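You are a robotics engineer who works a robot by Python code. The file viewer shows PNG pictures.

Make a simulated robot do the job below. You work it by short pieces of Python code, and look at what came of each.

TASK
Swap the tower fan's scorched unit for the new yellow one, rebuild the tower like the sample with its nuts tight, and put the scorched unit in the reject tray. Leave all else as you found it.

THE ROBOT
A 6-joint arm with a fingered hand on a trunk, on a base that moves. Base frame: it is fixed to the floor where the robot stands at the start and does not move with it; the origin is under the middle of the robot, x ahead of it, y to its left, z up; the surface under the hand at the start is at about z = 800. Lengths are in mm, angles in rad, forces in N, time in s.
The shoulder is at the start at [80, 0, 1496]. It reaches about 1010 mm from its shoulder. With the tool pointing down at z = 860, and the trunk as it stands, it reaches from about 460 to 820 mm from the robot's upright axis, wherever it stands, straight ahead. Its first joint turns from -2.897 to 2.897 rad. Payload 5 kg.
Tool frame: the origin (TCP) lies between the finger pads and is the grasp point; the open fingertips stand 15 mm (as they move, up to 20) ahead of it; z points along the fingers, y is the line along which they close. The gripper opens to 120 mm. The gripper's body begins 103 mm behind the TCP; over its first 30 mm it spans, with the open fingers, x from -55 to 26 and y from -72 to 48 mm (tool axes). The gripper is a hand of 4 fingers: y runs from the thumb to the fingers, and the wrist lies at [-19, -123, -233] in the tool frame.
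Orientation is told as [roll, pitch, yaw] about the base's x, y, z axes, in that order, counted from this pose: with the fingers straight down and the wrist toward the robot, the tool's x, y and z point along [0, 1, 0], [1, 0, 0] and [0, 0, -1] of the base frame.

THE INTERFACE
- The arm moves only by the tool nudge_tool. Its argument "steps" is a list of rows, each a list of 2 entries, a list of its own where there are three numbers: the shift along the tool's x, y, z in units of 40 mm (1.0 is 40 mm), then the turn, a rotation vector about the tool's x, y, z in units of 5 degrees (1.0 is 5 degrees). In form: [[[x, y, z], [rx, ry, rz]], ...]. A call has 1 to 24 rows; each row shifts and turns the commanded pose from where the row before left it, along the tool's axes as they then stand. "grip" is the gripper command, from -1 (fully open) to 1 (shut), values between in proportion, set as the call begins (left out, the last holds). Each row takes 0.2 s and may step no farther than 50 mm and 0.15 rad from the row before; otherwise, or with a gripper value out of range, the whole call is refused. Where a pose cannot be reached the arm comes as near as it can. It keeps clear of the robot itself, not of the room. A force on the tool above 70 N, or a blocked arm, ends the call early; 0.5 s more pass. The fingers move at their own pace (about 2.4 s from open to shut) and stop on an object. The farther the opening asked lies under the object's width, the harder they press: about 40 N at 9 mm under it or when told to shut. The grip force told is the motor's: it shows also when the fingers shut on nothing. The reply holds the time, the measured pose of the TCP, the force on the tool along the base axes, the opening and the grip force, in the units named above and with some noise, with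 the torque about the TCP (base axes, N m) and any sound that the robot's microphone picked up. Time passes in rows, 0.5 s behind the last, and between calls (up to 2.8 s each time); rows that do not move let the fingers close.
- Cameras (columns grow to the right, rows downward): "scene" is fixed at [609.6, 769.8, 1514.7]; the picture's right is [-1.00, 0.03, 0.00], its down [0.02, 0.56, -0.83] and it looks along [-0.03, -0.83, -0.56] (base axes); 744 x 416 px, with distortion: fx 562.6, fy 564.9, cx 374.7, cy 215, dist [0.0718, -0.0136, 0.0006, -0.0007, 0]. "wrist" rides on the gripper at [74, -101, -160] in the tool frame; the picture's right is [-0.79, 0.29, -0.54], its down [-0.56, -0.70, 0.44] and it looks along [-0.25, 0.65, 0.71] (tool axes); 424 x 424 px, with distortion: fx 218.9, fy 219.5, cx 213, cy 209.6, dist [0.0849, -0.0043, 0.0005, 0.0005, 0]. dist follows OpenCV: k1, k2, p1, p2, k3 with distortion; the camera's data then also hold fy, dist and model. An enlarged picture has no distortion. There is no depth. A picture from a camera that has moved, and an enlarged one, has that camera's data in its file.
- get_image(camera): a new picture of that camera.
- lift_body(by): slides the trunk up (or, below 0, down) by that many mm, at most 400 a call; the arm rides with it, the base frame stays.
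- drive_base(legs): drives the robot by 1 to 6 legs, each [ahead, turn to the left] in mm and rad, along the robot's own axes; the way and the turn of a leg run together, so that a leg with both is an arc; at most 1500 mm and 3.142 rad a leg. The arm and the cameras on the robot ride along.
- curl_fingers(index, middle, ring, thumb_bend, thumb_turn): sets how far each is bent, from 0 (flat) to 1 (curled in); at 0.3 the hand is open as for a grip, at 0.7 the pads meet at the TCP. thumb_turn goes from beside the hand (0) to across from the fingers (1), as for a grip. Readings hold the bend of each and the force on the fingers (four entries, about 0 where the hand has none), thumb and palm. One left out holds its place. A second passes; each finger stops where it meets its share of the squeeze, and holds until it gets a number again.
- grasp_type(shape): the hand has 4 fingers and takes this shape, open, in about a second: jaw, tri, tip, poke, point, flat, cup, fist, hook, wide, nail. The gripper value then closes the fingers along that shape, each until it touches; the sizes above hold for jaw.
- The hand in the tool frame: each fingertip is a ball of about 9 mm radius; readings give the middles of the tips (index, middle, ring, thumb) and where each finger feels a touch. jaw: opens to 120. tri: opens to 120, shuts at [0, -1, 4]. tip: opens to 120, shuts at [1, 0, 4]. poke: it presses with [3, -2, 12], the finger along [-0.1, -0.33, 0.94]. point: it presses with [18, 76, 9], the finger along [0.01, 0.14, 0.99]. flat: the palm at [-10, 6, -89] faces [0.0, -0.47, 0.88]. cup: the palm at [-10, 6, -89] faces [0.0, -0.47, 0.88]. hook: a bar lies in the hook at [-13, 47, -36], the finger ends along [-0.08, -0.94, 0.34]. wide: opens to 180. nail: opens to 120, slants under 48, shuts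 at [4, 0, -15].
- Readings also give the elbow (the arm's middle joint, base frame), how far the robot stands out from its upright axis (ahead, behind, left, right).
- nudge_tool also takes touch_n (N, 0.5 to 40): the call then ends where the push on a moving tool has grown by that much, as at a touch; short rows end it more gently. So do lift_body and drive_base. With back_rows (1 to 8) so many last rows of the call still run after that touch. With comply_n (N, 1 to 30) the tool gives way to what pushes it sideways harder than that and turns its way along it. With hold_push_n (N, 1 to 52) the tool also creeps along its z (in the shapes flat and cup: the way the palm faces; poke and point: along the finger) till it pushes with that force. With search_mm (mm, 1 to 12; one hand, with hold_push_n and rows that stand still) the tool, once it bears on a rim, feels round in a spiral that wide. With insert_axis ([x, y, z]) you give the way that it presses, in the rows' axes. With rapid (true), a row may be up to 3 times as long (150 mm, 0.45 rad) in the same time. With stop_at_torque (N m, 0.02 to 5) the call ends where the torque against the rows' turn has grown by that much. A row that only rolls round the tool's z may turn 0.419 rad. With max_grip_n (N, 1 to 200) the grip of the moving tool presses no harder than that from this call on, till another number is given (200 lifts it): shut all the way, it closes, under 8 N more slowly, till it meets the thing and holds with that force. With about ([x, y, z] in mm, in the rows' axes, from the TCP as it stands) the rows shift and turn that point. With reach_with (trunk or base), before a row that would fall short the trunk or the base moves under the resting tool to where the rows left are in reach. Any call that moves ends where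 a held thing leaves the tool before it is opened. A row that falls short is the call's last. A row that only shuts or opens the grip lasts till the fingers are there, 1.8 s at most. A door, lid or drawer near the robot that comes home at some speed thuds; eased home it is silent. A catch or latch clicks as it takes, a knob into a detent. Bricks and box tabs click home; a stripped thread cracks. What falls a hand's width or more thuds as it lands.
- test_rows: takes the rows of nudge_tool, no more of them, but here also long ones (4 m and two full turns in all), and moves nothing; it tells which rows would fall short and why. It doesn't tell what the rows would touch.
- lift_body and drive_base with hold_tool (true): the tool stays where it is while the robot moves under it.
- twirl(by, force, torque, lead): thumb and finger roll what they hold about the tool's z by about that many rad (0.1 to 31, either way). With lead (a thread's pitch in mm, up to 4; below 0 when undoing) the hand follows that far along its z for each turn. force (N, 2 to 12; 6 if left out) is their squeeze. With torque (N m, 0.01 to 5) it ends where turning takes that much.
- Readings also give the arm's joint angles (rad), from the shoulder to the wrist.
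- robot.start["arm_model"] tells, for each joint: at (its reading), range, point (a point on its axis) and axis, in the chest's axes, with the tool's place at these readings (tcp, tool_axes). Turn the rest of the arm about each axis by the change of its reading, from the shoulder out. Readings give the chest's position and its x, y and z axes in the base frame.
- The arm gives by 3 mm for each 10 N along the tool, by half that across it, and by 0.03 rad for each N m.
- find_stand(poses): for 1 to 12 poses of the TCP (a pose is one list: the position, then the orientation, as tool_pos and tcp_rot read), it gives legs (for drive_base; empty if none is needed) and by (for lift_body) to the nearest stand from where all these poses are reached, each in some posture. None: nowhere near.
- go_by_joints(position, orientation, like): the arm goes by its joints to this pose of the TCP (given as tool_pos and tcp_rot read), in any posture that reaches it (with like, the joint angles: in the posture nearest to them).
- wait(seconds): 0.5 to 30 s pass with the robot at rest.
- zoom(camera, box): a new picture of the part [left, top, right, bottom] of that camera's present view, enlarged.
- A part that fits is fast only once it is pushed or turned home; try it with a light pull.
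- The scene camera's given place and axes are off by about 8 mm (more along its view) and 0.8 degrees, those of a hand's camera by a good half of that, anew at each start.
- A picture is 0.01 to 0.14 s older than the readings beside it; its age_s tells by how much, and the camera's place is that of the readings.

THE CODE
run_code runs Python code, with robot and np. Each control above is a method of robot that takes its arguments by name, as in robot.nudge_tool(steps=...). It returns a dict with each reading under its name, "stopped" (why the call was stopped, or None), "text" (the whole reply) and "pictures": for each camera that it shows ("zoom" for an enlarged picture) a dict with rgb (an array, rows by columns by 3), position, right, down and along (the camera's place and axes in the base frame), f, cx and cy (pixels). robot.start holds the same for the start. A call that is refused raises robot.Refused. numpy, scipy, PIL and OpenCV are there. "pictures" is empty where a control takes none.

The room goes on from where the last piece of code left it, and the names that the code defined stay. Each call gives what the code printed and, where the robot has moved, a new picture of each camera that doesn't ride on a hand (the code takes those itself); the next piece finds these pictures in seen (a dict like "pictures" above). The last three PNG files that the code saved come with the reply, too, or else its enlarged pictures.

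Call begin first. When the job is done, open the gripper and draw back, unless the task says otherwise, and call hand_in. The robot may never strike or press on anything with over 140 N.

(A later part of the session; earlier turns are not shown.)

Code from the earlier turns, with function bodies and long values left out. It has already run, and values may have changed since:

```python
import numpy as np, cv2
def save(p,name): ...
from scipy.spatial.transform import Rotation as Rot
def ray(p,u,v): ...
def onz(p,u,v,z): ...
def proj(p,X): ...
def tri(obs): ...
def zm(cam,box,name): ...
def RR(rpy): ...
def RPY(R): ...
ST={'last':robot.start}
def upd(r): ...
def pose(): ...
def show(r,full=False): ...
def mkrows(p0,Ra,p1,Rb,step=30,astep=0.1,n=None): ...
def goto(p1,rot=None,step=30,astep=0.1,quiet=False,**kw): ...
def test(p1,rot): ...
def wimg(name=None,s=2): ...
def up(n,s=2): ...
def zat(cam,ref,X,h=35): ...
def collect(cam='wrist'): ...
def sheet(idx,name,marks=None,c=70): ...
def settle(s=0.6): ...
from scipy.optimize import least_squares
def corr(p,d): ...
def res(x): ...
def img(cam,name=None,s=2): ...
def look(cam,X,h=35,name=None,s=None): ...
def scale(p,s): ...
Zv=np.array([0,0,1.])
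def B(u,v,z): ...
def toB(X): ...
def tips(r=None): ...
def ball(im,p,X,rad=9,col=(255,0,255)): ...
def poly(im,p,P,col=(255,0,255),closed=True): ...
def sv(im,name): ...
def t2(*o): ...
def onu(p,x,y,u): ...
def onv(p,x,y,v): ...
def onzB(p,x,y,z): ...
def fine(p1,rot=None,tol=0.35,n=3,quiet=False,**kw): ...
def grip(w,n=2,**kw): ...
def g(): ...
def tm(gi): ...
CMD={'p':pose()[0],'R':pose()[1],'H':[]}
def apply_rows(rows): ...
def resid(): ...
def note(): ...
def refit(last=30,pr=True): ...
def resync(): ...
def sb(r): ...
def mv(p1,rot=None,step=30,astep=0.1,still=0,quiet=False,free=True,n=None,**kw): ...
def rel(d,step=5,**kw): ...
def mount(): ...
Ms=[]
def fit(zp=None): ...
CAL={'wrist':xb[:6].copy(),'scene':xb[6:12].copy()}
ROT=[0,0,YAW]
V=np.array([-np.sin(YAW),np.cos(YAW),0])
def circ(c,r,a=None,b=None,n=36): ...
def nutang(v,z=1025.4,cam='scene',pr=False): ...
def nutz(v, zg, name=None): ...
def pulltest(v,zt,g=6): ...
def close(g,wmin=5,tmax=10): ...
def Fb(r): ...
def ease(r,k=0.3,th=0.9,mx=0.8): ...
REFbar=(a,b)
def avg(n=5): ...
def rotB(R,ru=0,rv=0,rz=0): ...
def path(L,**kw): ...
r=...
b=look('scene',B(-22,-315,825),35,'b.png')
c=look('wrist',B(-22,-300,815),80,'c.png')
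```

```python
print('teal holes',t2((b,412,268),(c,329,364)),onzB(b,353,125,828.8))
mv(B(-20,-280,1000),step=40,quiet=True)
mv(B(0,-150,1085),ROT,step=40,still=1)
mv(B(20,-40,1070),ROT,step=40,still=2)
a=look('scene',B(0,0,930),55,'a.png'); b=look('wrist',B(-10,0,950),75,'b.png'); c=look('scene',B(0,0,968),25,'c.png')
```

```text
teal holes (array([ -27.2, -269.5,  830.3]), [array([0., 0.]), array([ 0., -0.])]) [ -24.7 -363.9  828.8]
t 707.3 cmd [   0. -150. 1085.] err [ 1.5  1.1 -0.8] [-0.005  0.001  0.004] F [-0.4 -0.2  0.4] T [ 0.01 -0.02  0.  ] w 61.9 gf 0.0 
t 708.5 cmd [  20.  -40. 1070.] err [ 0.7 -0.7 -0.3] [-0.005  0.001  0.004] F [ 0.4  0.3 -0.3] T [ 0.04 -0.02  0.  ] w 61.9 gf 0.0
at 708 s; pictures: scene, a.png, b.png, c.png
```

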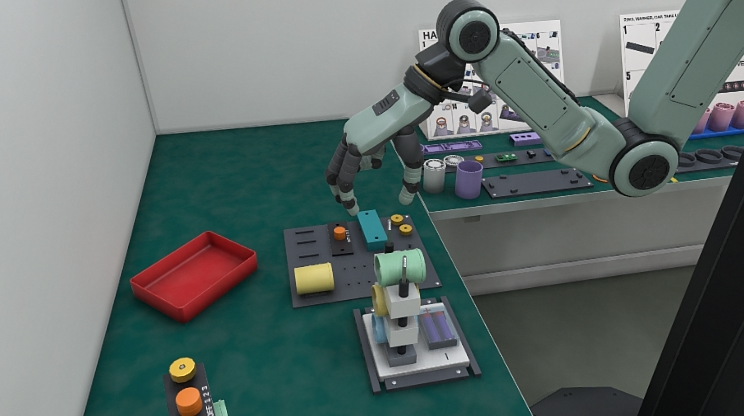

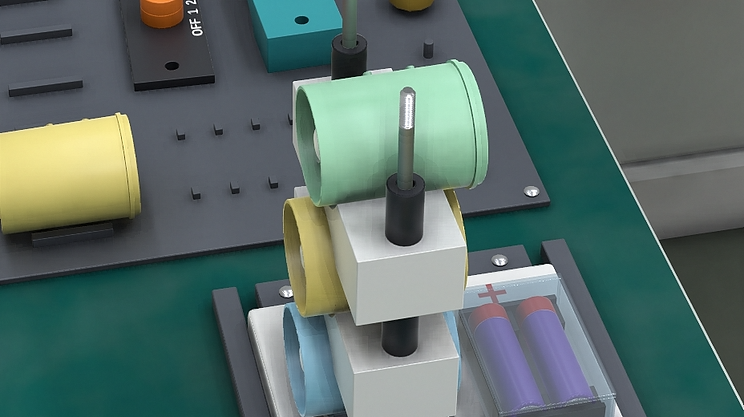

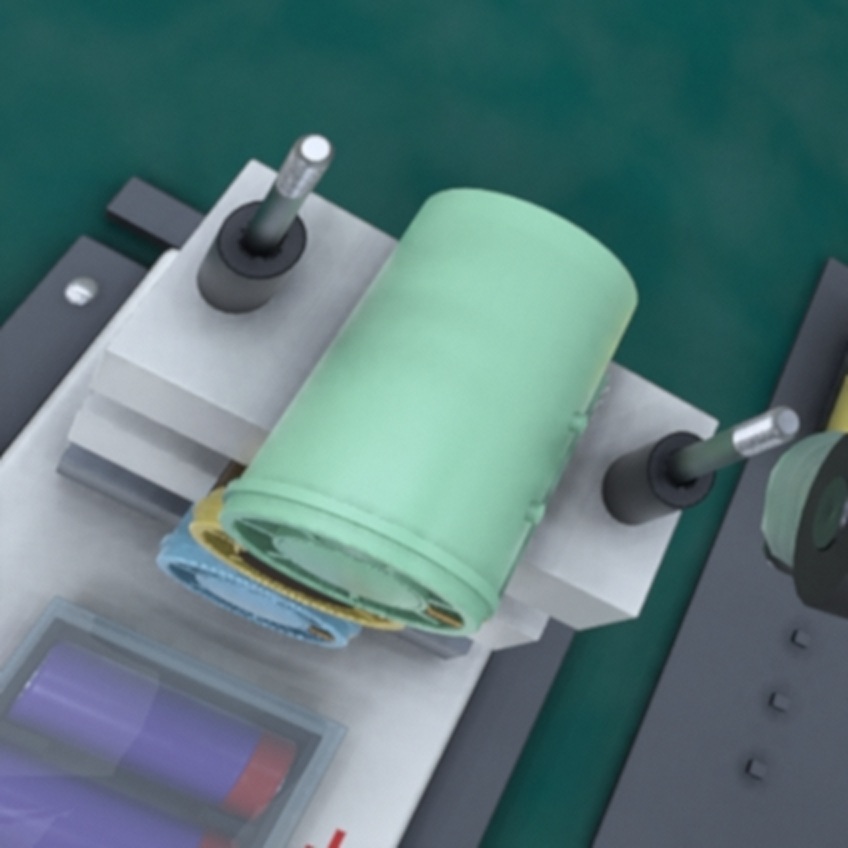

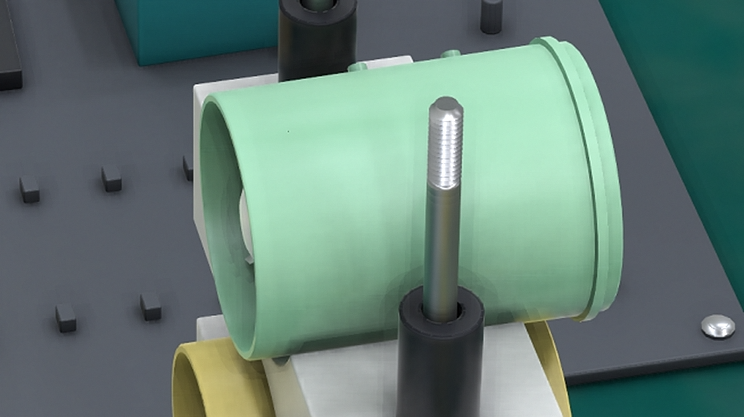

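```python
def fitc(obs,x0,fix={}):
    # circle normal to U; x=(u,v,z,r)
    idx=[i for i in range(4) if i not in fix]
    def full(y):
        x=np.array(x0,float); x[idx]=y
        for k,v in fix.items(): x[k]=v
        return x
    def f(y):
        x=full(y); out=[]
        for p,pts in obs:
            Cc=np.array([proj(p,X) for X in circ(B(*x[:3]),x[3],V,Zv,240)])
            for q in pts:
                d=np.linalg.norm(Cc-q,axis=1); i=d.argmin(); t=Cc[(i+1)%240]-Cc[i-1]; t/=np.linalg.norm(t); e=q-Cc[i]
                out.append(e[0]*t[1]-e[1]*t[0])
        return np.array(out)
    s=least_squares(f,np.array(x0,float)[idx],diff_step=1e-4,x_scale=1.0); return full(s.x).round(1),s.fun.std().round(1)
print('green rear',fitc([(c,[(209,96),(200,130),(207,220),(225,305),(250,359),(229,130),(247,210),(258,300)]),(b,[(437,194),(480,190),(540,208),(600,245),(636,295)])],(23,0.1,968,24.5)))
print('green front',fitc([(c,[(566,43),(600,110),(621,215),(615,285)]),(b,[(227,521),(400,622),(470,634)])],(-43,0.1,968,24.5),{1:0,2:968.5}))
print('green lip rear',fitc([(c,[(533,42),(570,110),(593,210),(594,290),(580,318)])],(-38,0.1,968,25.5),{1:0,2:968.5}))
a0_,b0_=REFbar
print('green rear orig',fitc([(a0_,[(230,300),(238,370),(262,330),(268,390)])],(33,0.1,968,24),{1:0,2:968.5,3:24.2}))
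print('green front orig',fitc([(a0_,[(493,207),(515,260),(531,340)])],(-33,0.1,968,24),{1:0,2:968.5,3:24.2}))
print('yellow rear',fitc([(a,[(283,215),(287,265),(304,313),(303,262),(294,215)])],(33,0.1,909,24),{1:0,2:909.5,3:24.2}))
print('blue rear',fitc([(a,[(283,320),(286,365),(296,405),(302,365)])],(33,0.1,850,24),{1:0,2:850.5,3:24.2}))
print('spacers',onzB(b,262,240,981.5),onzB(b,681,470,981.5),onzB(c,441,311,981.5),onzB(a,349,42,981.5))
print('rods',onzB(b,315,149,1027.9),onzB(b,784,422,1027.9),onzB(c,447,104,1027.9))
print('spacer dia',np.linalg.norm(onzB(c,399,311,981.5)-onzB(c,484,311,981.5)),np.linalg.norm(onzB(c,417,311,981.5)-onzB(c,466,311,981.5)))
print('saddle',onzB(b,252,159,955),onzB(b,718,424,955),onzB(b,638,616,955),onzB(b,107,346,955))
```

```text
green rear (array([ 26.9,  -0.5, 967.4,  24.3]), np.float64(1.6))
green front (array([-40.5,   0. , 968.5,  25.3]), np.float64(2.5))
green lip rear (array([-34.8,   0. , 968.5,  26.2]), np.float64(2.4))
green rear orig (array([ 32.1,   0. , 968.5,  24.2]), np.float64(0.3))
green front orig (array([-36. ,   0. , 968.5,  24.2]), np.float64(2.8))
yellow rear (array([ 33.3,   0. , 909.5,  24.2]), np.float64(0.2))
blue rear (array([ 33.6,   0. , 850.5,  24.2]), np.float64(0.5))
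spacers [ -2.2  46.1 981.5] [ -1.4 -46.1 981.5] [ -1.1  45.9 981.5] [ -0.4 -47.8 981.5]
rods [  -1.7   46.4 1027.9] [  -1.4  -45.  1027.9] [  -0.7   46.4 1027.9]
spacer dia 14.9254815667703 8.590692637965812
saddle [ 20.   58.4 955. ] [ 20.7 -58.4 955. ] [-22.5 -58.9 955. ] [-23.5  57.6 955. ]
at 708 s; pictures: none, as the robot has not moved
```

```python
upd(robot.grasp_type(shape='tip')); grip(86,n=4)
RU=rotB(RR(ROT),ru=-0.12)
for P in[(-5,8,1075),(-3,9,1060),(-6,6,1045)]: mv(B(*P),RU,step=40,still=1)
refit(5)
r=mv(B(-5,0,1005),RU,step=5,still=1,touch_n=2.5)
if not r['stopped']: r=mv(B(-5,0,973),RU,step=2.5,still=2,touch_n=2.5)
print(r['finger forces'],r.get('touch'),r['fingertips'])
a=look('scene',B(0,0,985),45,'a.png'); b=look('wrist',CMD['p']+[0,0,10],100,'b.png')
```

```text
t 711.1 cmd [  20.  -40. 1070.] err [ 0.9 -0.3 -0.2] [-0.005  0.001  0.004] F [ 0.   0.1 -0. ] T [ 0.01 -0.02 -0.02] w 87.1 gf 0.0 
t 712.1 cmd [  -5.    8. 1075.] err [ 0.4 -0.1  0.2] [ 0.002 -0.001  0.004] F [-0.4  0.4  0.4] T [0.02 0.02 0.04] w 87.1 gf 0.0 
t 712.7 cmd [  -3.    9. 1060.] err [ 0.2 -0.3 -0.3] [0.    0.004 0.002] F [ 0.   0.1 -0.4] T [-0.   -0.02  0.  ] w 87.1 gf 0.1 
t 713.2 cmd [  -6.    6. 1045.] err [ 0.3 -0.5 -0.2] [0.002 0.002 0.002] F [-0.4 -0.   0.2] T [ 0.    0.   -0.01] w 87.1 gf 0.1 
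refit 5 [ 0.6431 -0.0106 -0.28   -0.001   0.0017  0.0034] rms [0.1789 0.6552 0.3543 0.0033 0.0016 0.0005]
t 715.4 cmd [  -5.    0. 1005.] err [-0.5 -0.5 -3. ] [0.001 0.002 0.002] F [-1.1  0.5  0.4] T [ 0.02 -0.06  0.01] w 87.1 gf 0.1 
t 718.6 cmd [ -5.   0. 973.] err [ 0.7  0.1 -2. ] [0.001 0.002 0.002] F [0.2 0.2 0.2] T [ 0.01 -0.01  0.03] w 87.1 gf 0.1 
[0.0, 0.0, 0.1, 0.0, 0.0, 0.0] None [[-0.3, 52.1, 5.2], [-11.8, -4.5, -56.2], [-33.2, -8.7, -64.7], [0.1, -53.2, 4.3]]
at 719 s; pictures: scene, a.png, b.png
```

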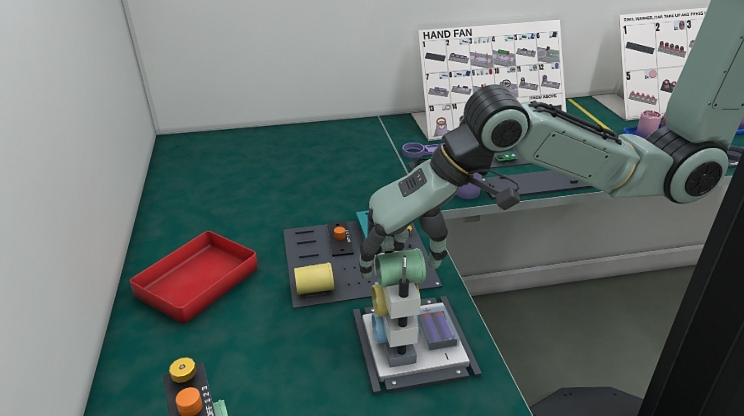

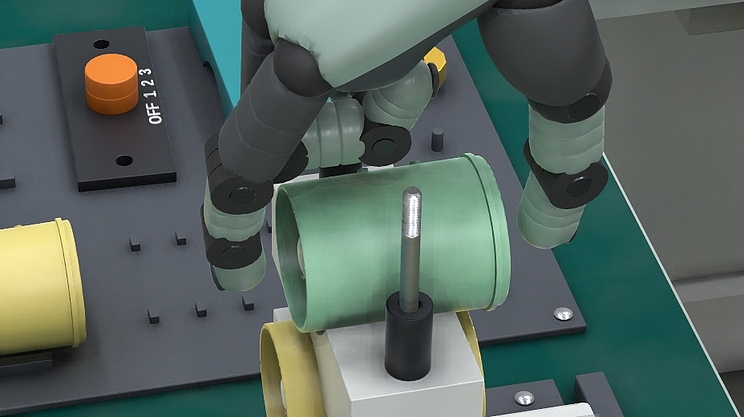

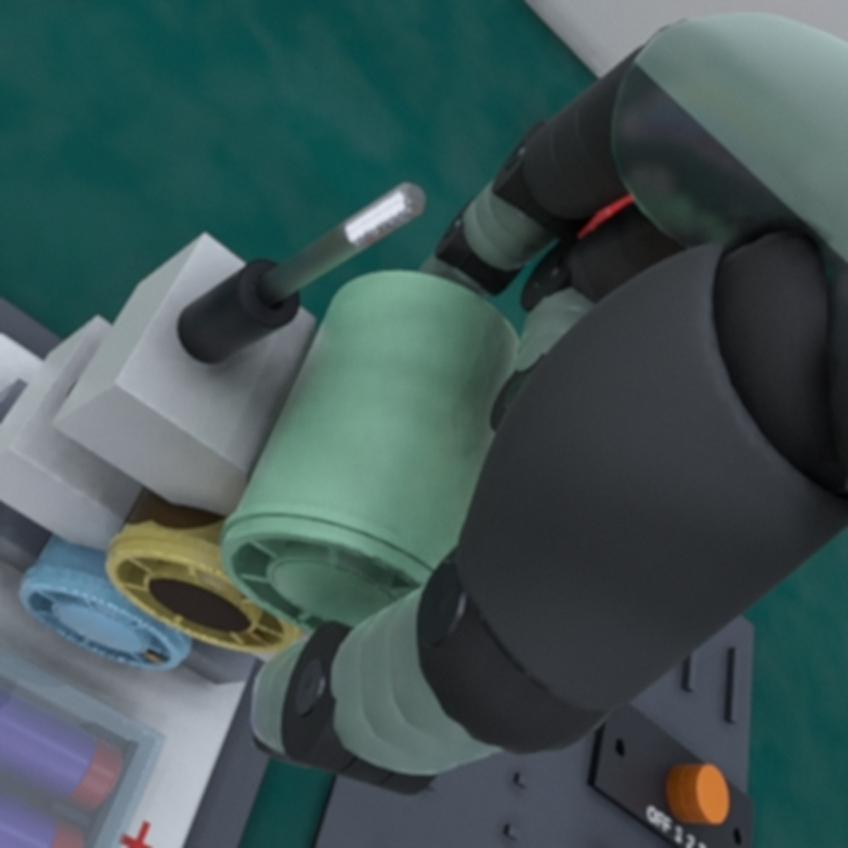

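```python
r=close(4,wmin=40)
a=look('scene',B(0,0,975),30,'a.png'); b=look('wrist',CMD['p']+[0,0,10],100,'b.png')
```

```text
t 721.0 cmd [ -5.   0. 973.] err [ 0.8  0.2 -1.8] [0.001 0.002 0.002] F [ 0.4  0.2 -0. ] T [-0.01 -0.05  0.02] w 64.1 gf 3.8 
 ff [3.4, 0.0, 0.0, 0.0, 3.3, 0.1] tips [[0.2, 40.0, 4.9], [-10.9, -3.9, -66.2], [-32.9, -5.7, -73.9], [0.3, -43.5, 4.2]] touch [[-0.4, 33.2, 6.2], None, None, [0.4, -34.4, 4.6]]
at 721 s; pictures: scene, a.png, b.png
```

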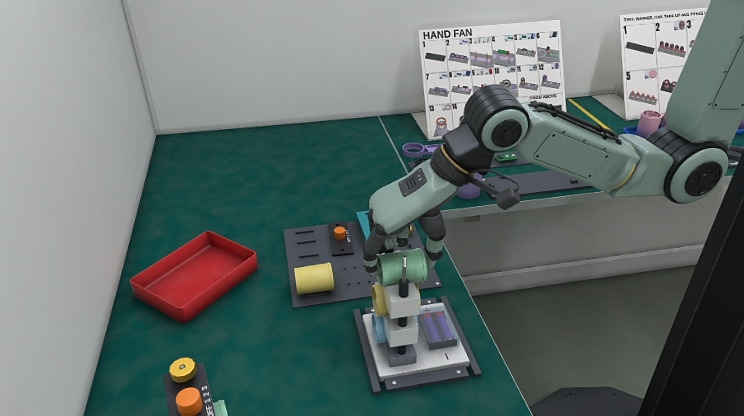

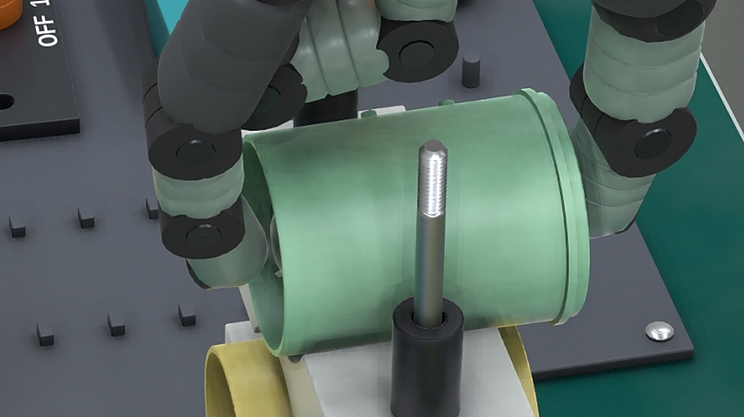

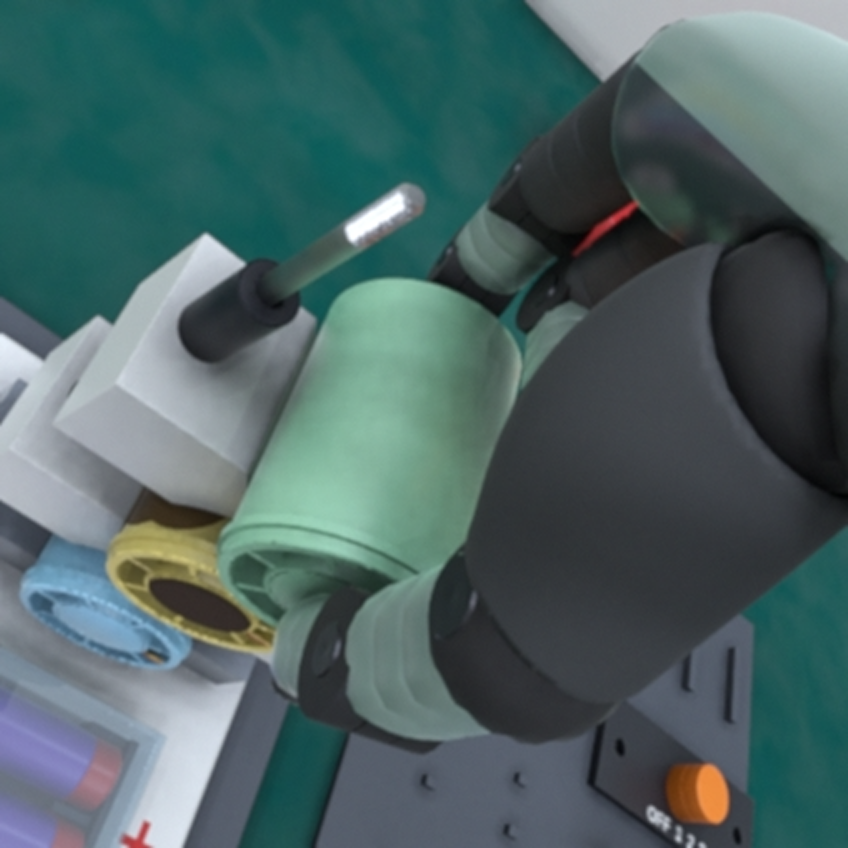

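```python
r=close(9,wmin=40)
r=rel([0,0,5],step=1.5,still=3,free=False)
a=look('scene',B(0,0,980),30,'a.png')
if Fb(r)[2]>-2 and not r['stopped']:
    r=rel([0,0,35],step=4,still=1,touch_n=3)
    if not r['stopped']: r=path([((-5,0,1080),8),((60,-170,1080),15),((114,-250,940),15),((114,-250,880),10)])
    refit(5)
b=look('scene',B(114,-250,835),35,'b.png'); c=look('wrist',B(114,-230,820),80,'c.png')
```

```text
t 722.3 cmd [ -5.   0. 973.] err [ 0.8  0.1 -2. ] [0.001 0.002 0.002] F [ 0.5 -0.2  0.2] T [-0.03 -0.02  0.02] w 61.7 gf 9.2 
 ff [8.8, 0.0, 0.1, 0.0, 8.7, 0.0] tips [[0.3, 39.3, 4.4], [-10.6, -3.4, -68.4], [-32.6, -6.3, -77.3], [0.0, -43.4, 3.9]] touch [[-0.6, 32.5, 5.2], None, None, [0.5, -35.5, 2.6]]
t 723.8 cmd [ -5.   0. 978.] err [-0.2  1.2 -1.2] [0.001 0.002 0.002] F [-0.2 -0.1 -0.5] T [-0.03  0.02  0.01] w 61.7 gf 8.6 
t 726.0 cmd [  -5.    0. 1013.] err [ 0.7  0.4 -0. ] [0.002 0.    0.002] F [-0.8  0.4 -1.2] T [-0.01  0.    0.  ] w 61.7 gf 8.9 
t 728.2 cmd [  -5.    0. 1080.] err [-0.   0.7 -0.9] [0.002 0.    0.002] F [-0.3 -0.   0. ] T [-0.02  0.02  0.01] w 61.7 gf 9.3 
t 731.4 cmd [  60. -170. 1080.] err [-0.7 -0.1  0.7] [-0.004 -0.002 -0.002] F [-0.3  0.1  0.1] T [0.   0.01 0.01] w 61.7 gf 9.1 
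t 734.4 cmd [ 114. -250.  940.] err [-0.4 -1.6 -0.7] [-0.004  0.    -0.001] F [-0.8  0.8  0.1] T [-0.   -0.01 -0.05] w 61.6 gf 8.7 
t 735.9 cmd [ 114. -250.  880.] err [-0.3 -0.4 -1.3] [-0.004  0.    -0.001] F [ 0.1  0.6 -0.6] T [ 0.02 -0.02  0.  ] w 61.6 gf 9.0 
refit 5 [-0.1275 -0.209  -0.44   -0.0015  0.0002 -0.001 ] rms [0.3929 0.7102 0.7511 0.0029 0.0008 0.002 ]
at 736 s; pictures: scene, a.png, b.png, c.png
```

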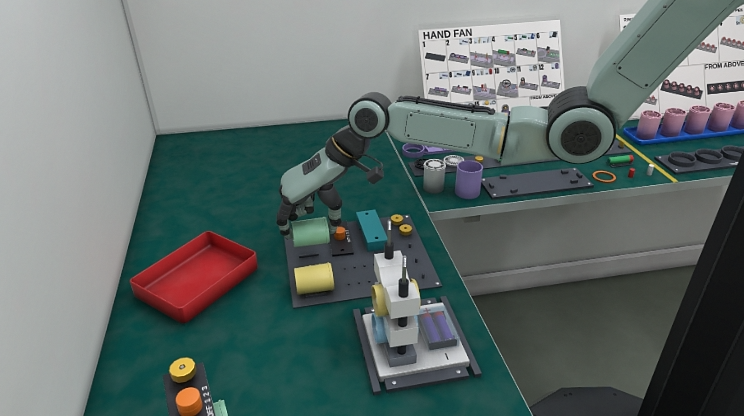

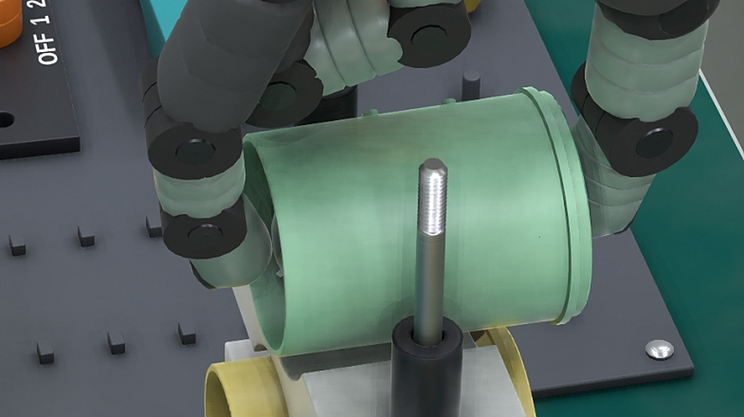

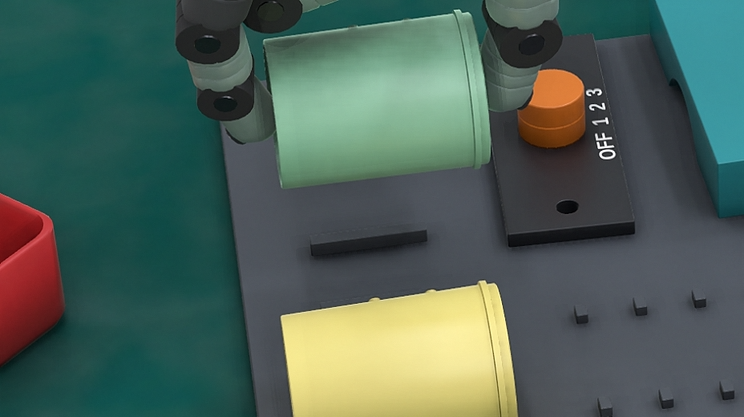

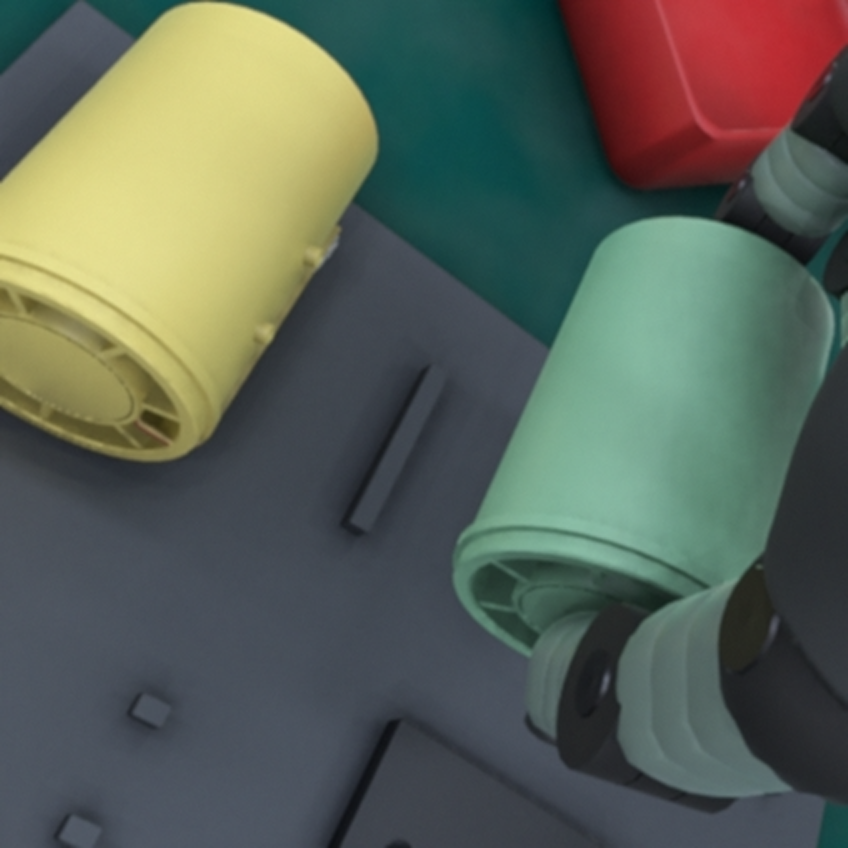

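```python
print('wrist rail',onzB(c,363,522,809.5),onzB(c,436,368,809.5))
print('scene rail',onzB(b,312,241,809.5),onzB(b,425,229,809.5))
print('new yellow rear',fitc([(c,[(170,10),(230,4),(310,50),(365,110),(378,150)]),(b,[(281,316),(285,360),(292,410)])],(147,-166,829,24.3),{3:24.3}))
print('new yellow front',fitc([(c,[(60,440),(150,462),(195,445)]),(b,[(497,285),(510,340),(516,400)])],(80,-166,829,24.3),{3:24.6}))
print('green rear',fitc([(c,[(610,238),(680,216),(760,236),(820,285)]),(b,[(263,41),(270,110),(280,187)])],(147,-250,876,24.3),{3:24.3}))
```

```text
wrist rail [  96.4 -232.2  809.5] [ 134.5 -230.9  809.5]
scene rail [ 133.8 -269.5  809.5] [  95.1 -268.2  809.5]
new yellow rear (array([ 148.6, -165.4,  830.6,   24.3]), np.float64(2.5))
new yellow front (array([  80.6, -166.5,  831. ,   24.6]), np.float64(1.1))
green rear (array([ 143.9, -252.9,  875.9,   24.3]), np.float64(0.8))
at 736 s; pictures: none, as the robot has not moved
```

```python
r=mv(B(117,-249,843),step=5,still=1,touch_n=3)
r=rel([0,0,-16],step=0.8,touch_n=2.5,free=False); r=settle(); sb(r)
a=look('scene',CMD['p']-[0,0,5],35,'a.png')
grip(84,n=3)
rel([0,0,50],step=6,still=1)
b=look('scene',B(114,-250,835),35,'b.png');c=look('wrist',B(114,-230,830),80,'c.png')
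```

```text
t 737.9 cmd [ 117. -249.  843.] err [ 0.4  1.  -0.9] [-0.003  0.    -0.001] F [ 0.4 -0.6  0.1] T [ 0.05 -0.03  0.06] w 61.7 gf 9.0 
t 741.2 cmd [ 117.  -249.   834.6] err [-0.1  1.   0. ] [-0.003  0.    -0.001] F [-0.4 -0.5  0.9] T [-0.02  0.02  0.  ] w 61.7 gf 8.9 STOP stopped in row 14: the force on the tool changed by as much as was asked; the commanded pose now lies on the row's line, as far along as the tool got
t 741.9 cmd [ 117.  -249.   834.6] err [-0.1  1.   0. ] [-0.003  0.    -0.001] F [-0.3  0.2  1.6] T [-0.03  0.07  0.01] w 61.7 gf 8.5 
t 743.6 cmd [ 117.  -249.   834.6] err [ 0.   1.  -0.5] [-0.002 -0.002 -0.001] F [-0.2  0.1  0.4] T [ 0.02  0.02 -0.01] w 85.0 gf 0.0 
t 745.7 cmd [ 117.  -249.   884.6] err [ 1.  -1.8  0.7] [-0.005 -0.002 -0.002] F [-0.1  0.2  0.6] T [ 0.02 -0.01  0.02] w 85.0 gf 0.1
at 746 s; pictures: scene, a.png, b.png, c.png
```

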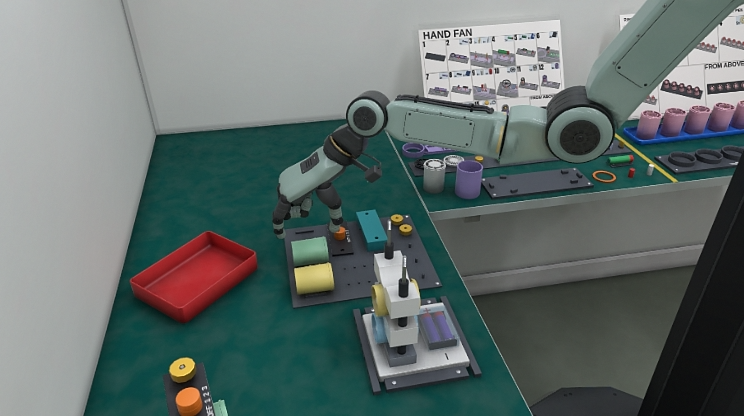

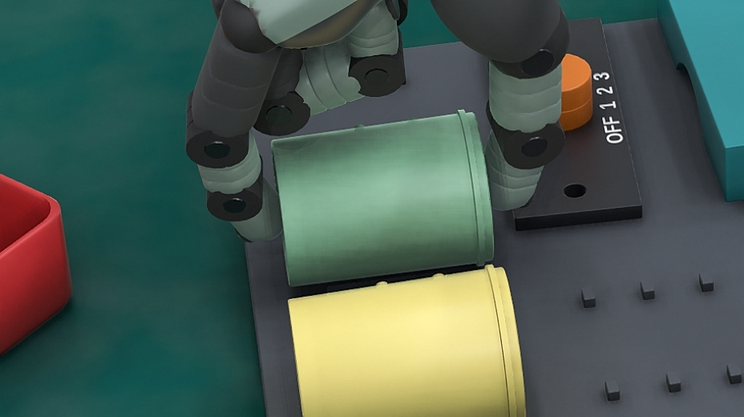

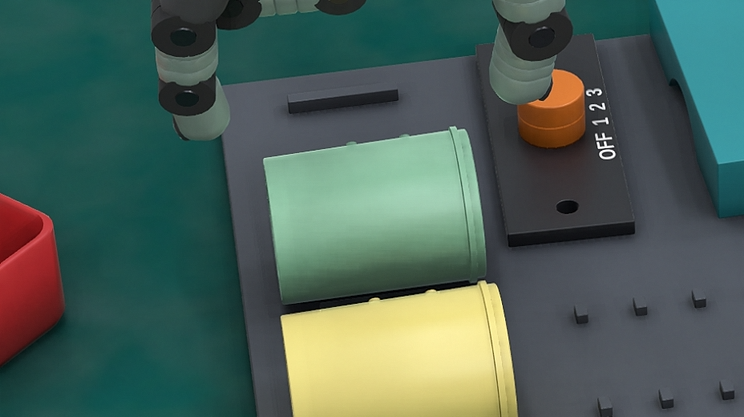

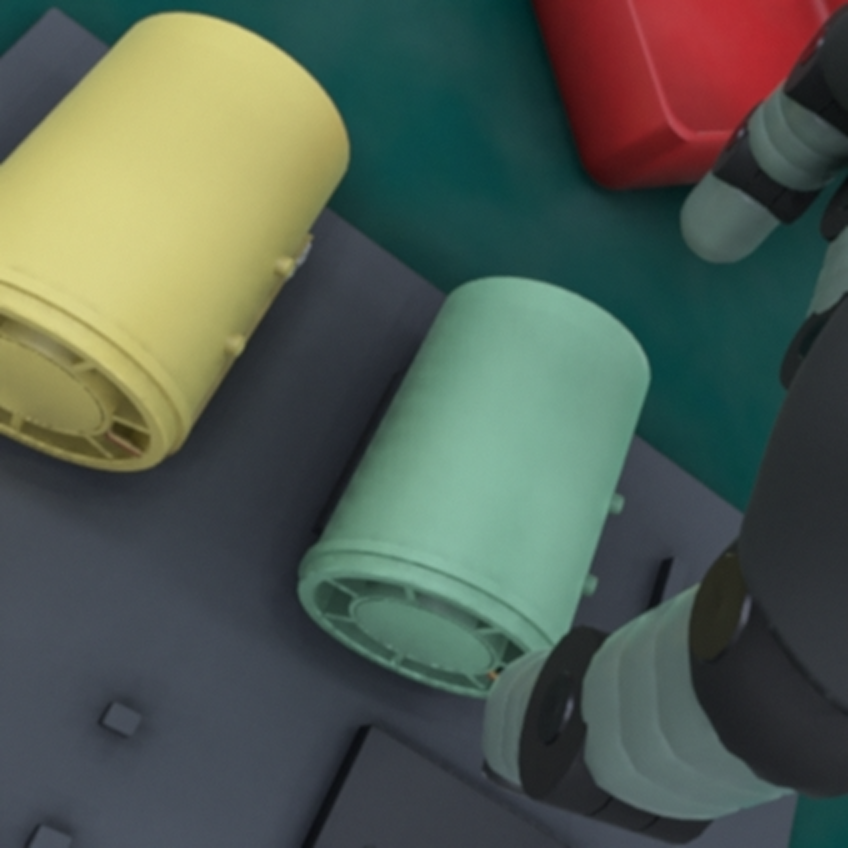

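```python
print('green parked',fitc([(c,[(450,293),(510,277),(590,300),(645,360)]),(b,[(263,158),(270,230),(282,303)])],(147,-250,830,24.3),{3:24.3}))
RS=rotB(RR(ROT),ru=0.2)
mv(B(90,-230,1000),step=40,quiet=True); grip(32,n=3)
mv(B(0,-120,1085),RS,step=40,still=1)
for P in[(0,-46,1080),(3,-44,1068),(-2,-48,1060),(0,-46,1050)]: mv(B(*P),RS,step=40,still=1)
refit(5)
r=mv(B(0.7,-46.6,1000),step=5,still=1,touch_n=2.5)
if not r['stopped']: r=mv(B(0.7,-46.6,977),step=2.5,still=2,touch_n=2.5)
print(r['finger forces'],r.get('touch'),r['fingertips'])
a=look('scene',B(0,-46,990),35,'a.png'); b=look('wrist',CMD['p']+[0,0,10],70,'b.png')
```

```text
green parked (array([ 147.1, -247.4,  832. ,   24.3]), np.float64(1.1))
t 748.9 cmd [  90. -230. 1000.] err [-0.3  0.8 -0.2] [-0.001 -0.002 -0.002] F [ 0.1 -0.   0. ] T [-0.   -0.02  0.  ] w 33.7 gf 0.2 
t 750.7 cmd [  -0. -120. 1085.] err [-0.7  1.1 -1.1] [0.001 0.001 0.001] F [ 0.1 -0.1 -0.2] T [-0.01 -0.05  0.01] w 34.4 gf 0.2 
t 751.6 cmd [  -0.  -46. 1080.] err [-1.6  3.3  0.9] [ 0.001  0.001 -0.001] F [0.2 0.1 0. ] T [0.04 0.   0.05] w 34.4 gf 0.1 
t 752.4 cmd [   3.  -44. 1068.] err [-1.3  2.2  1.4] [ 0.001  0.001 -0.001] F [ 0.4 -0.2  0.4] T [0.02 0.03 0.01] w 34.4 gf 0.0 
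t 752.9 cmd [  -2.  -48. 1060.] err [-2.   0.1 -0.2] [ 0.001 -0.001 -0.   ] F [ 0.1 -0.1 -0.3] T [ 0.01 -0.01  0.02] w 34.4 gf 0.0 
t 753.7 cmd [  -0.  -46. 1050.] err [-1.7  1.6  1. ] [ 0.001  0.001 -0.001] F [ 0.5 -0.1  0.5] T [0.   0.   0.01] w 34.4 gf 0.1 
refit 5 [-1.7333  1.3854  0.4     0.0012  0.0009  0.0001] rms [0.4623 1.0934 0.8865 0.0001 0.0008 0.0008]
t 756.3 cmd [   0.7  -46.6 1000. ] err [ 1.8  0.2 -0.4] [-0.     0.    -0.001] F [-0.9 -0.8 -0.4] T [-0.02  0.02 -0.04] w 34.4 gf 0.0 
t 758.9 cmd [  0.7 -46.6 977. ] err [ 1.1 -2.2 -0.9] [-0.     0.    -0.001] F [ 0.2 -0.5 -0.1] T [ 0.02 -0.    0.  ] w 34.4 gf 0.1 
[0.0, 0.0, 0.1, 0.0, 0.0, 0.0] None [[0.9, 24.6, 4.8], [-11.0, -3.8, -55.4], [-33.3, -8.2, -65.4], [0.3, -25.7, 3.4]]
at 759 s; pictures: scene, a.png, b.png
```

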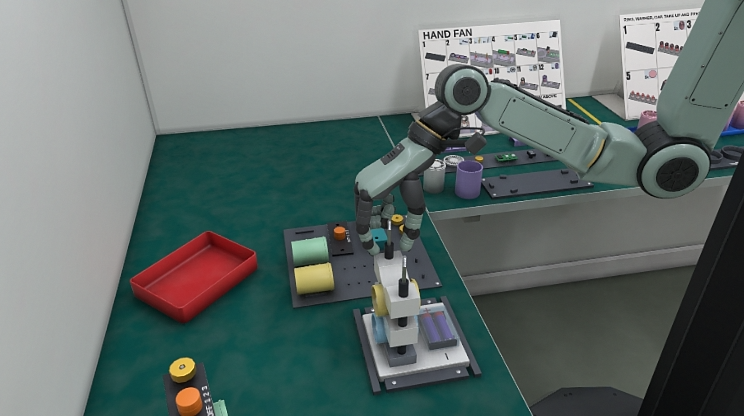

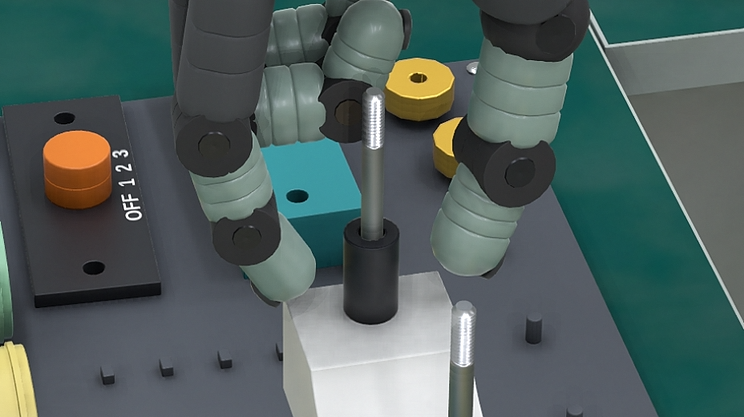

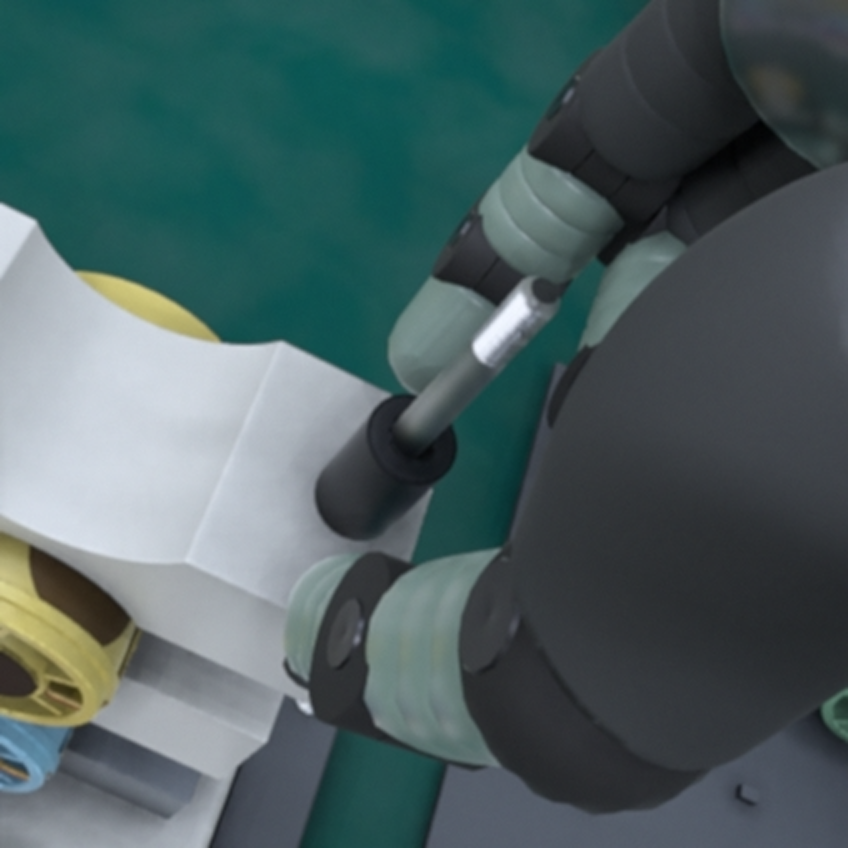

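```python
Mp=np.array([74.1,-101.4,-160.2]); Mr=np.mean([m[1] for m in Ms],0); Uu,_,Vt=np.linalg.svd(Mr); Mr=Uu@Vt
Mp_c=Mp+Mr@CAL['wrist'][:3]; Mr_c=Mr@Rot.from_rotvec(CAL['wrist'][3:]).as_matrix()
def tcp_of(p):
    C=np.array([p['right'],p['down'],p['along']]).T; R=C@Mr_c.T; return p['position']-R@Mp_c,R
def intool(p,X):
    t,R=tcp_of(p); return (R.T@(X-t)).round(1)
print('tcp by camera',toB(tcp_of(b)[0]).round(1))
print('spacer top',t2((a,371,232),(b,412,440)),onzB(b,412,440,981.4),'rod',t2((a,373,92),(b,546,291)))
X=onz(b,412,440,981.4); print(intool(b,X-[0,0,9]))
```

```text
tcp by camera [  0.7 -48.8 977.4]
spacer top (array([  0.4, -46. , 982.7]), [array([-1. , -0.9]), array([-2.1,  1.2])]) [  1.6 -46.5 981.4] rod (array([   0.8,  -45.5, 1028.7]), [array([-1.7, -2. ]), array([-4.7,  2.4])])
[1.2 0.8 5.4]
at 759 s; pictures: none, as the robot has not moved
```

```python
r=close(5,wmin=2)
a=look('scene',B(0,-46,980),25,'a.png')
def lift(total,first=3,stepz=8,fmax=2.5,wmin=3):
    r=ST['last']; z1=CMD['p'][2]+total; i=0
    while CMD['p'][2]<z1-0.1:
        d=ease(r); dz=min(first if i<2 else stepz,z1-CMD['p'][2]); i+=1
        r=rel([d[0],d[1],dz],step=2.5,still=2,free=False)
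        if r['stopped'] or Fb(r)[2]<-fmax or r['width']<wmin: print('BREAK'); break
    return r
r=lift(54)
print(r['finger forces'],r.get('touch'))
b=look('scene',CMD['p']-[0,0,8],25,'b.png'); c=look('wrist',CMD['p']-[0,0,8],45,'c.png')
```

```text
t 762.0 cmd [  0.7 -46.6 977. ] err [ 0.9 -2.2 -0.9] [-0.     0.    -0.001] F [-0.   0.2  0.2] T [-0.02 -0.02  0.  ] w 11.7 gf 5.0 
 ff [4.1, 0.0, 0.2, 0.0, 3.8, 0.0] tips [[2.0, 14.9, 4.6], [-11.7, -3.9, -65.1], [-32.9, -5.8, -76.1], [-1.6, -13.2, 3.1]] touch [[4.2, 7.9, 4.9], None, None, [2.4, -6.6, 3.7]]
t 762.9 cmd [  0.7 -46.6 980. ] err [ 1.  -2.9 -0.2] [-0.    -0.002 -0.001] F [ 0.2 -0.2  0.1] T [-0.02  0.    0.  ] w 11.7 gf 4.4 
t 763.8 cmd [  0.7 -46.6 983. ] err [ 3.  -1.7 -1.6] [-0.    -0.002 -0.001] F [ 0.2  0.1 -0.3] T [-0.    0.04  0.01] w 11.7 gf 4.8 
t 765.1 cmd [  0.7 -46.6 991. ] err [ 1.2 -2.4 -2.2] [-0.     0.    -0.001] F [-0.1  0.1 -0.1] T [-0.02  0.02  0.01] w 11.7 gf 5.0 
t 766.4 cmd [  0.7 -46.6 999. ] err [ 2.1 -1.5 -0.1] [-0.     0.    -0.001] F [-0.4 -0.5 -0.2] T [-0.04  0.01 -0.05] w 12.8 gf 5.1 
t 767.7 cmd [   0.7  -46.6 1007. ] err [ 0.8 -2.2  0.2] [-0.     0.    -0.001] F [-0.2 -0.2  0.3] T [-0.02  0.02 -0.01] w 12.0 gf 4.9 
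t 769.0 cmd [   0.7  -46.6 1015. ] err [ 2.3 -3.4  0.8] [-0.    -0.002 -0.001] F [-0.1  0.  -0.2] T [-0.01 -0.04  0.01] w 12.0 gf 5.0 
t 770.3 cmd [   0.7  -46.6 1023. ] err [ 0.8 -3.2 -0.9] [-0.     0.    -0.001] F [-0.1 -0.3 -0.1] T [0.01 0.02 0.  ] w 12.0 gf 5.2 
t 771.6 cmd [   0.7  -46.6 1031. ] err [ 2.1 -2.5 -0.9] [-0.     0.    -0.001] F [-0.1  0.5 -0.4] T [ 0.02 -0.01  0.  ] w 12.0 gf 4.8 
[3.7, 0.0, 0.0, 0.0, 3.6, 0.0] [[3.8, 8.0, 4.8], None, None, [2.9, -6.6, 4.1]]
at 772 s; pictures: scene, a.png, b.png, c.png
```

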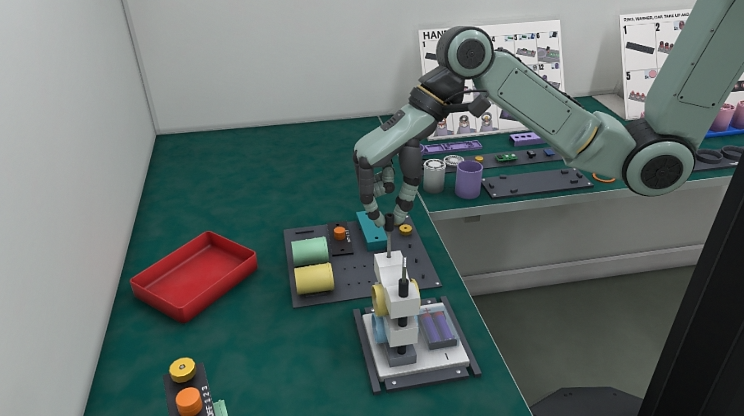

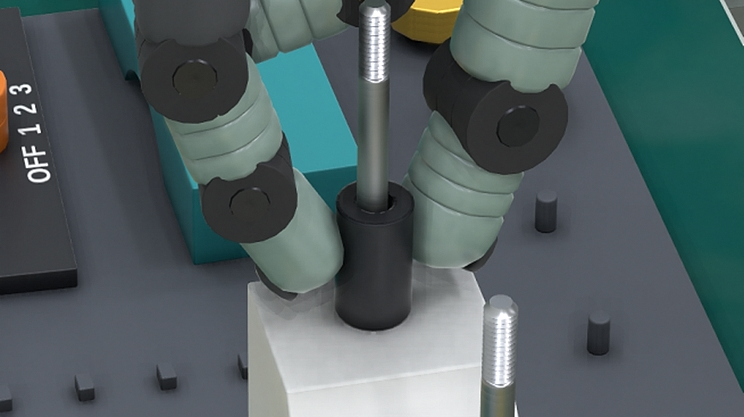

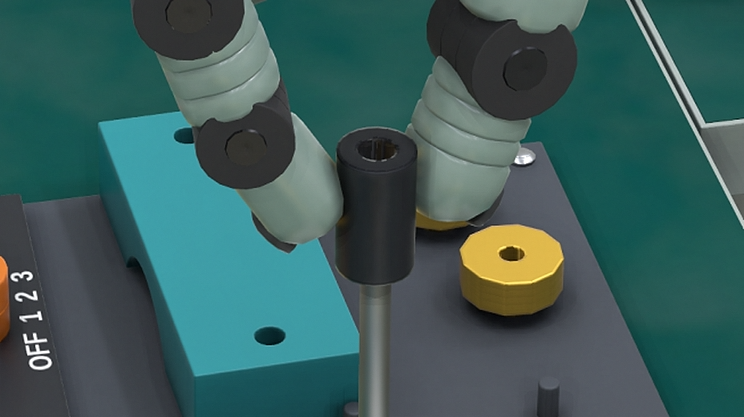

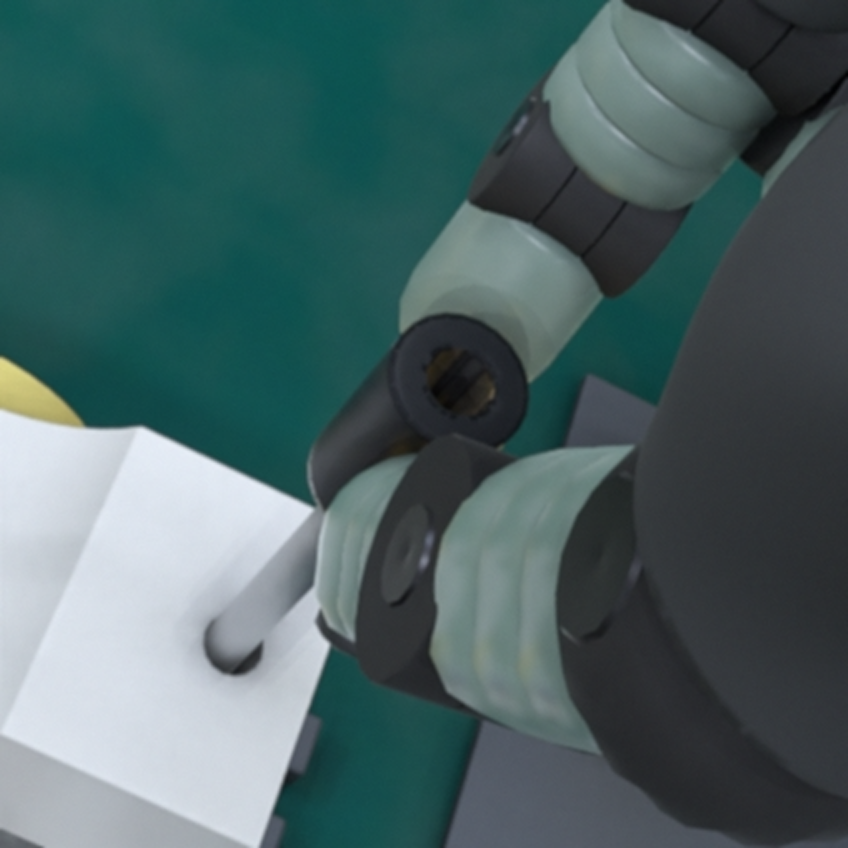

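```python
r=mv(B(0.7,-46.6,978),step=4,still=1,touch_n=3,free=False)
grip(30,n=3)
mv(B(0.5,-44.0,977),still=2,free=False)
b=look('wrist',CMD['p']+[0,0,10],70,'b.png')
r=close(5,wmin=2)
a=look('scene',B(0,-46,980),25,'a.png')
```

```text
t 774.8 cmd [  0.7 -46.6 978. ] err [ 0.7 -3.3 -2.1] [-0.     0.    -0.001] F [0.1 0.4 0.4] T [-0.01 -0.02  0.01] w 9.2 gf 3.0 
t 776.8 cmd [  0.7 -46.6 978. ] err [ 0.8 -3.3 -1.9] [-0.     0.    -0.001] F [-0.1  0.  -0.1] T [-0.03  0.01  0.01] w 27.6 gf 0.0 
t 777.5 cmd [  0.5 -44.  977. ] err [ 1.9 -3.4 -1.5] [-0.     0.    -0.001] F [-0.1  0.1  0.1] T [-0.03 -0.   -0.03] w 27.6 gf 0.2 
t 780.0 cmd [  0.5 -44.  977. ] err [ 2.2 -3.7 -1.6] [-0.     0.    -0.001] F [ 1.7 -0.5  0.1] T [0.   0.01 0.01] w 10.9 gf 4.3 
 ff [4.7, 0.0, 0.1, 0.1, 3.3, 0.0] tips [[2.6, 14.1, 5.4], [-11.3, -2.8, -67.1], [-33.5, -5.7, -76.2], [-0.5, -15.2, 3.0]] touch [[2.1, 7.3, 4.6], None, None, [2.1, -7.1, 4.3]]
at 780 s; pictures: scene, b.png, a.png
```

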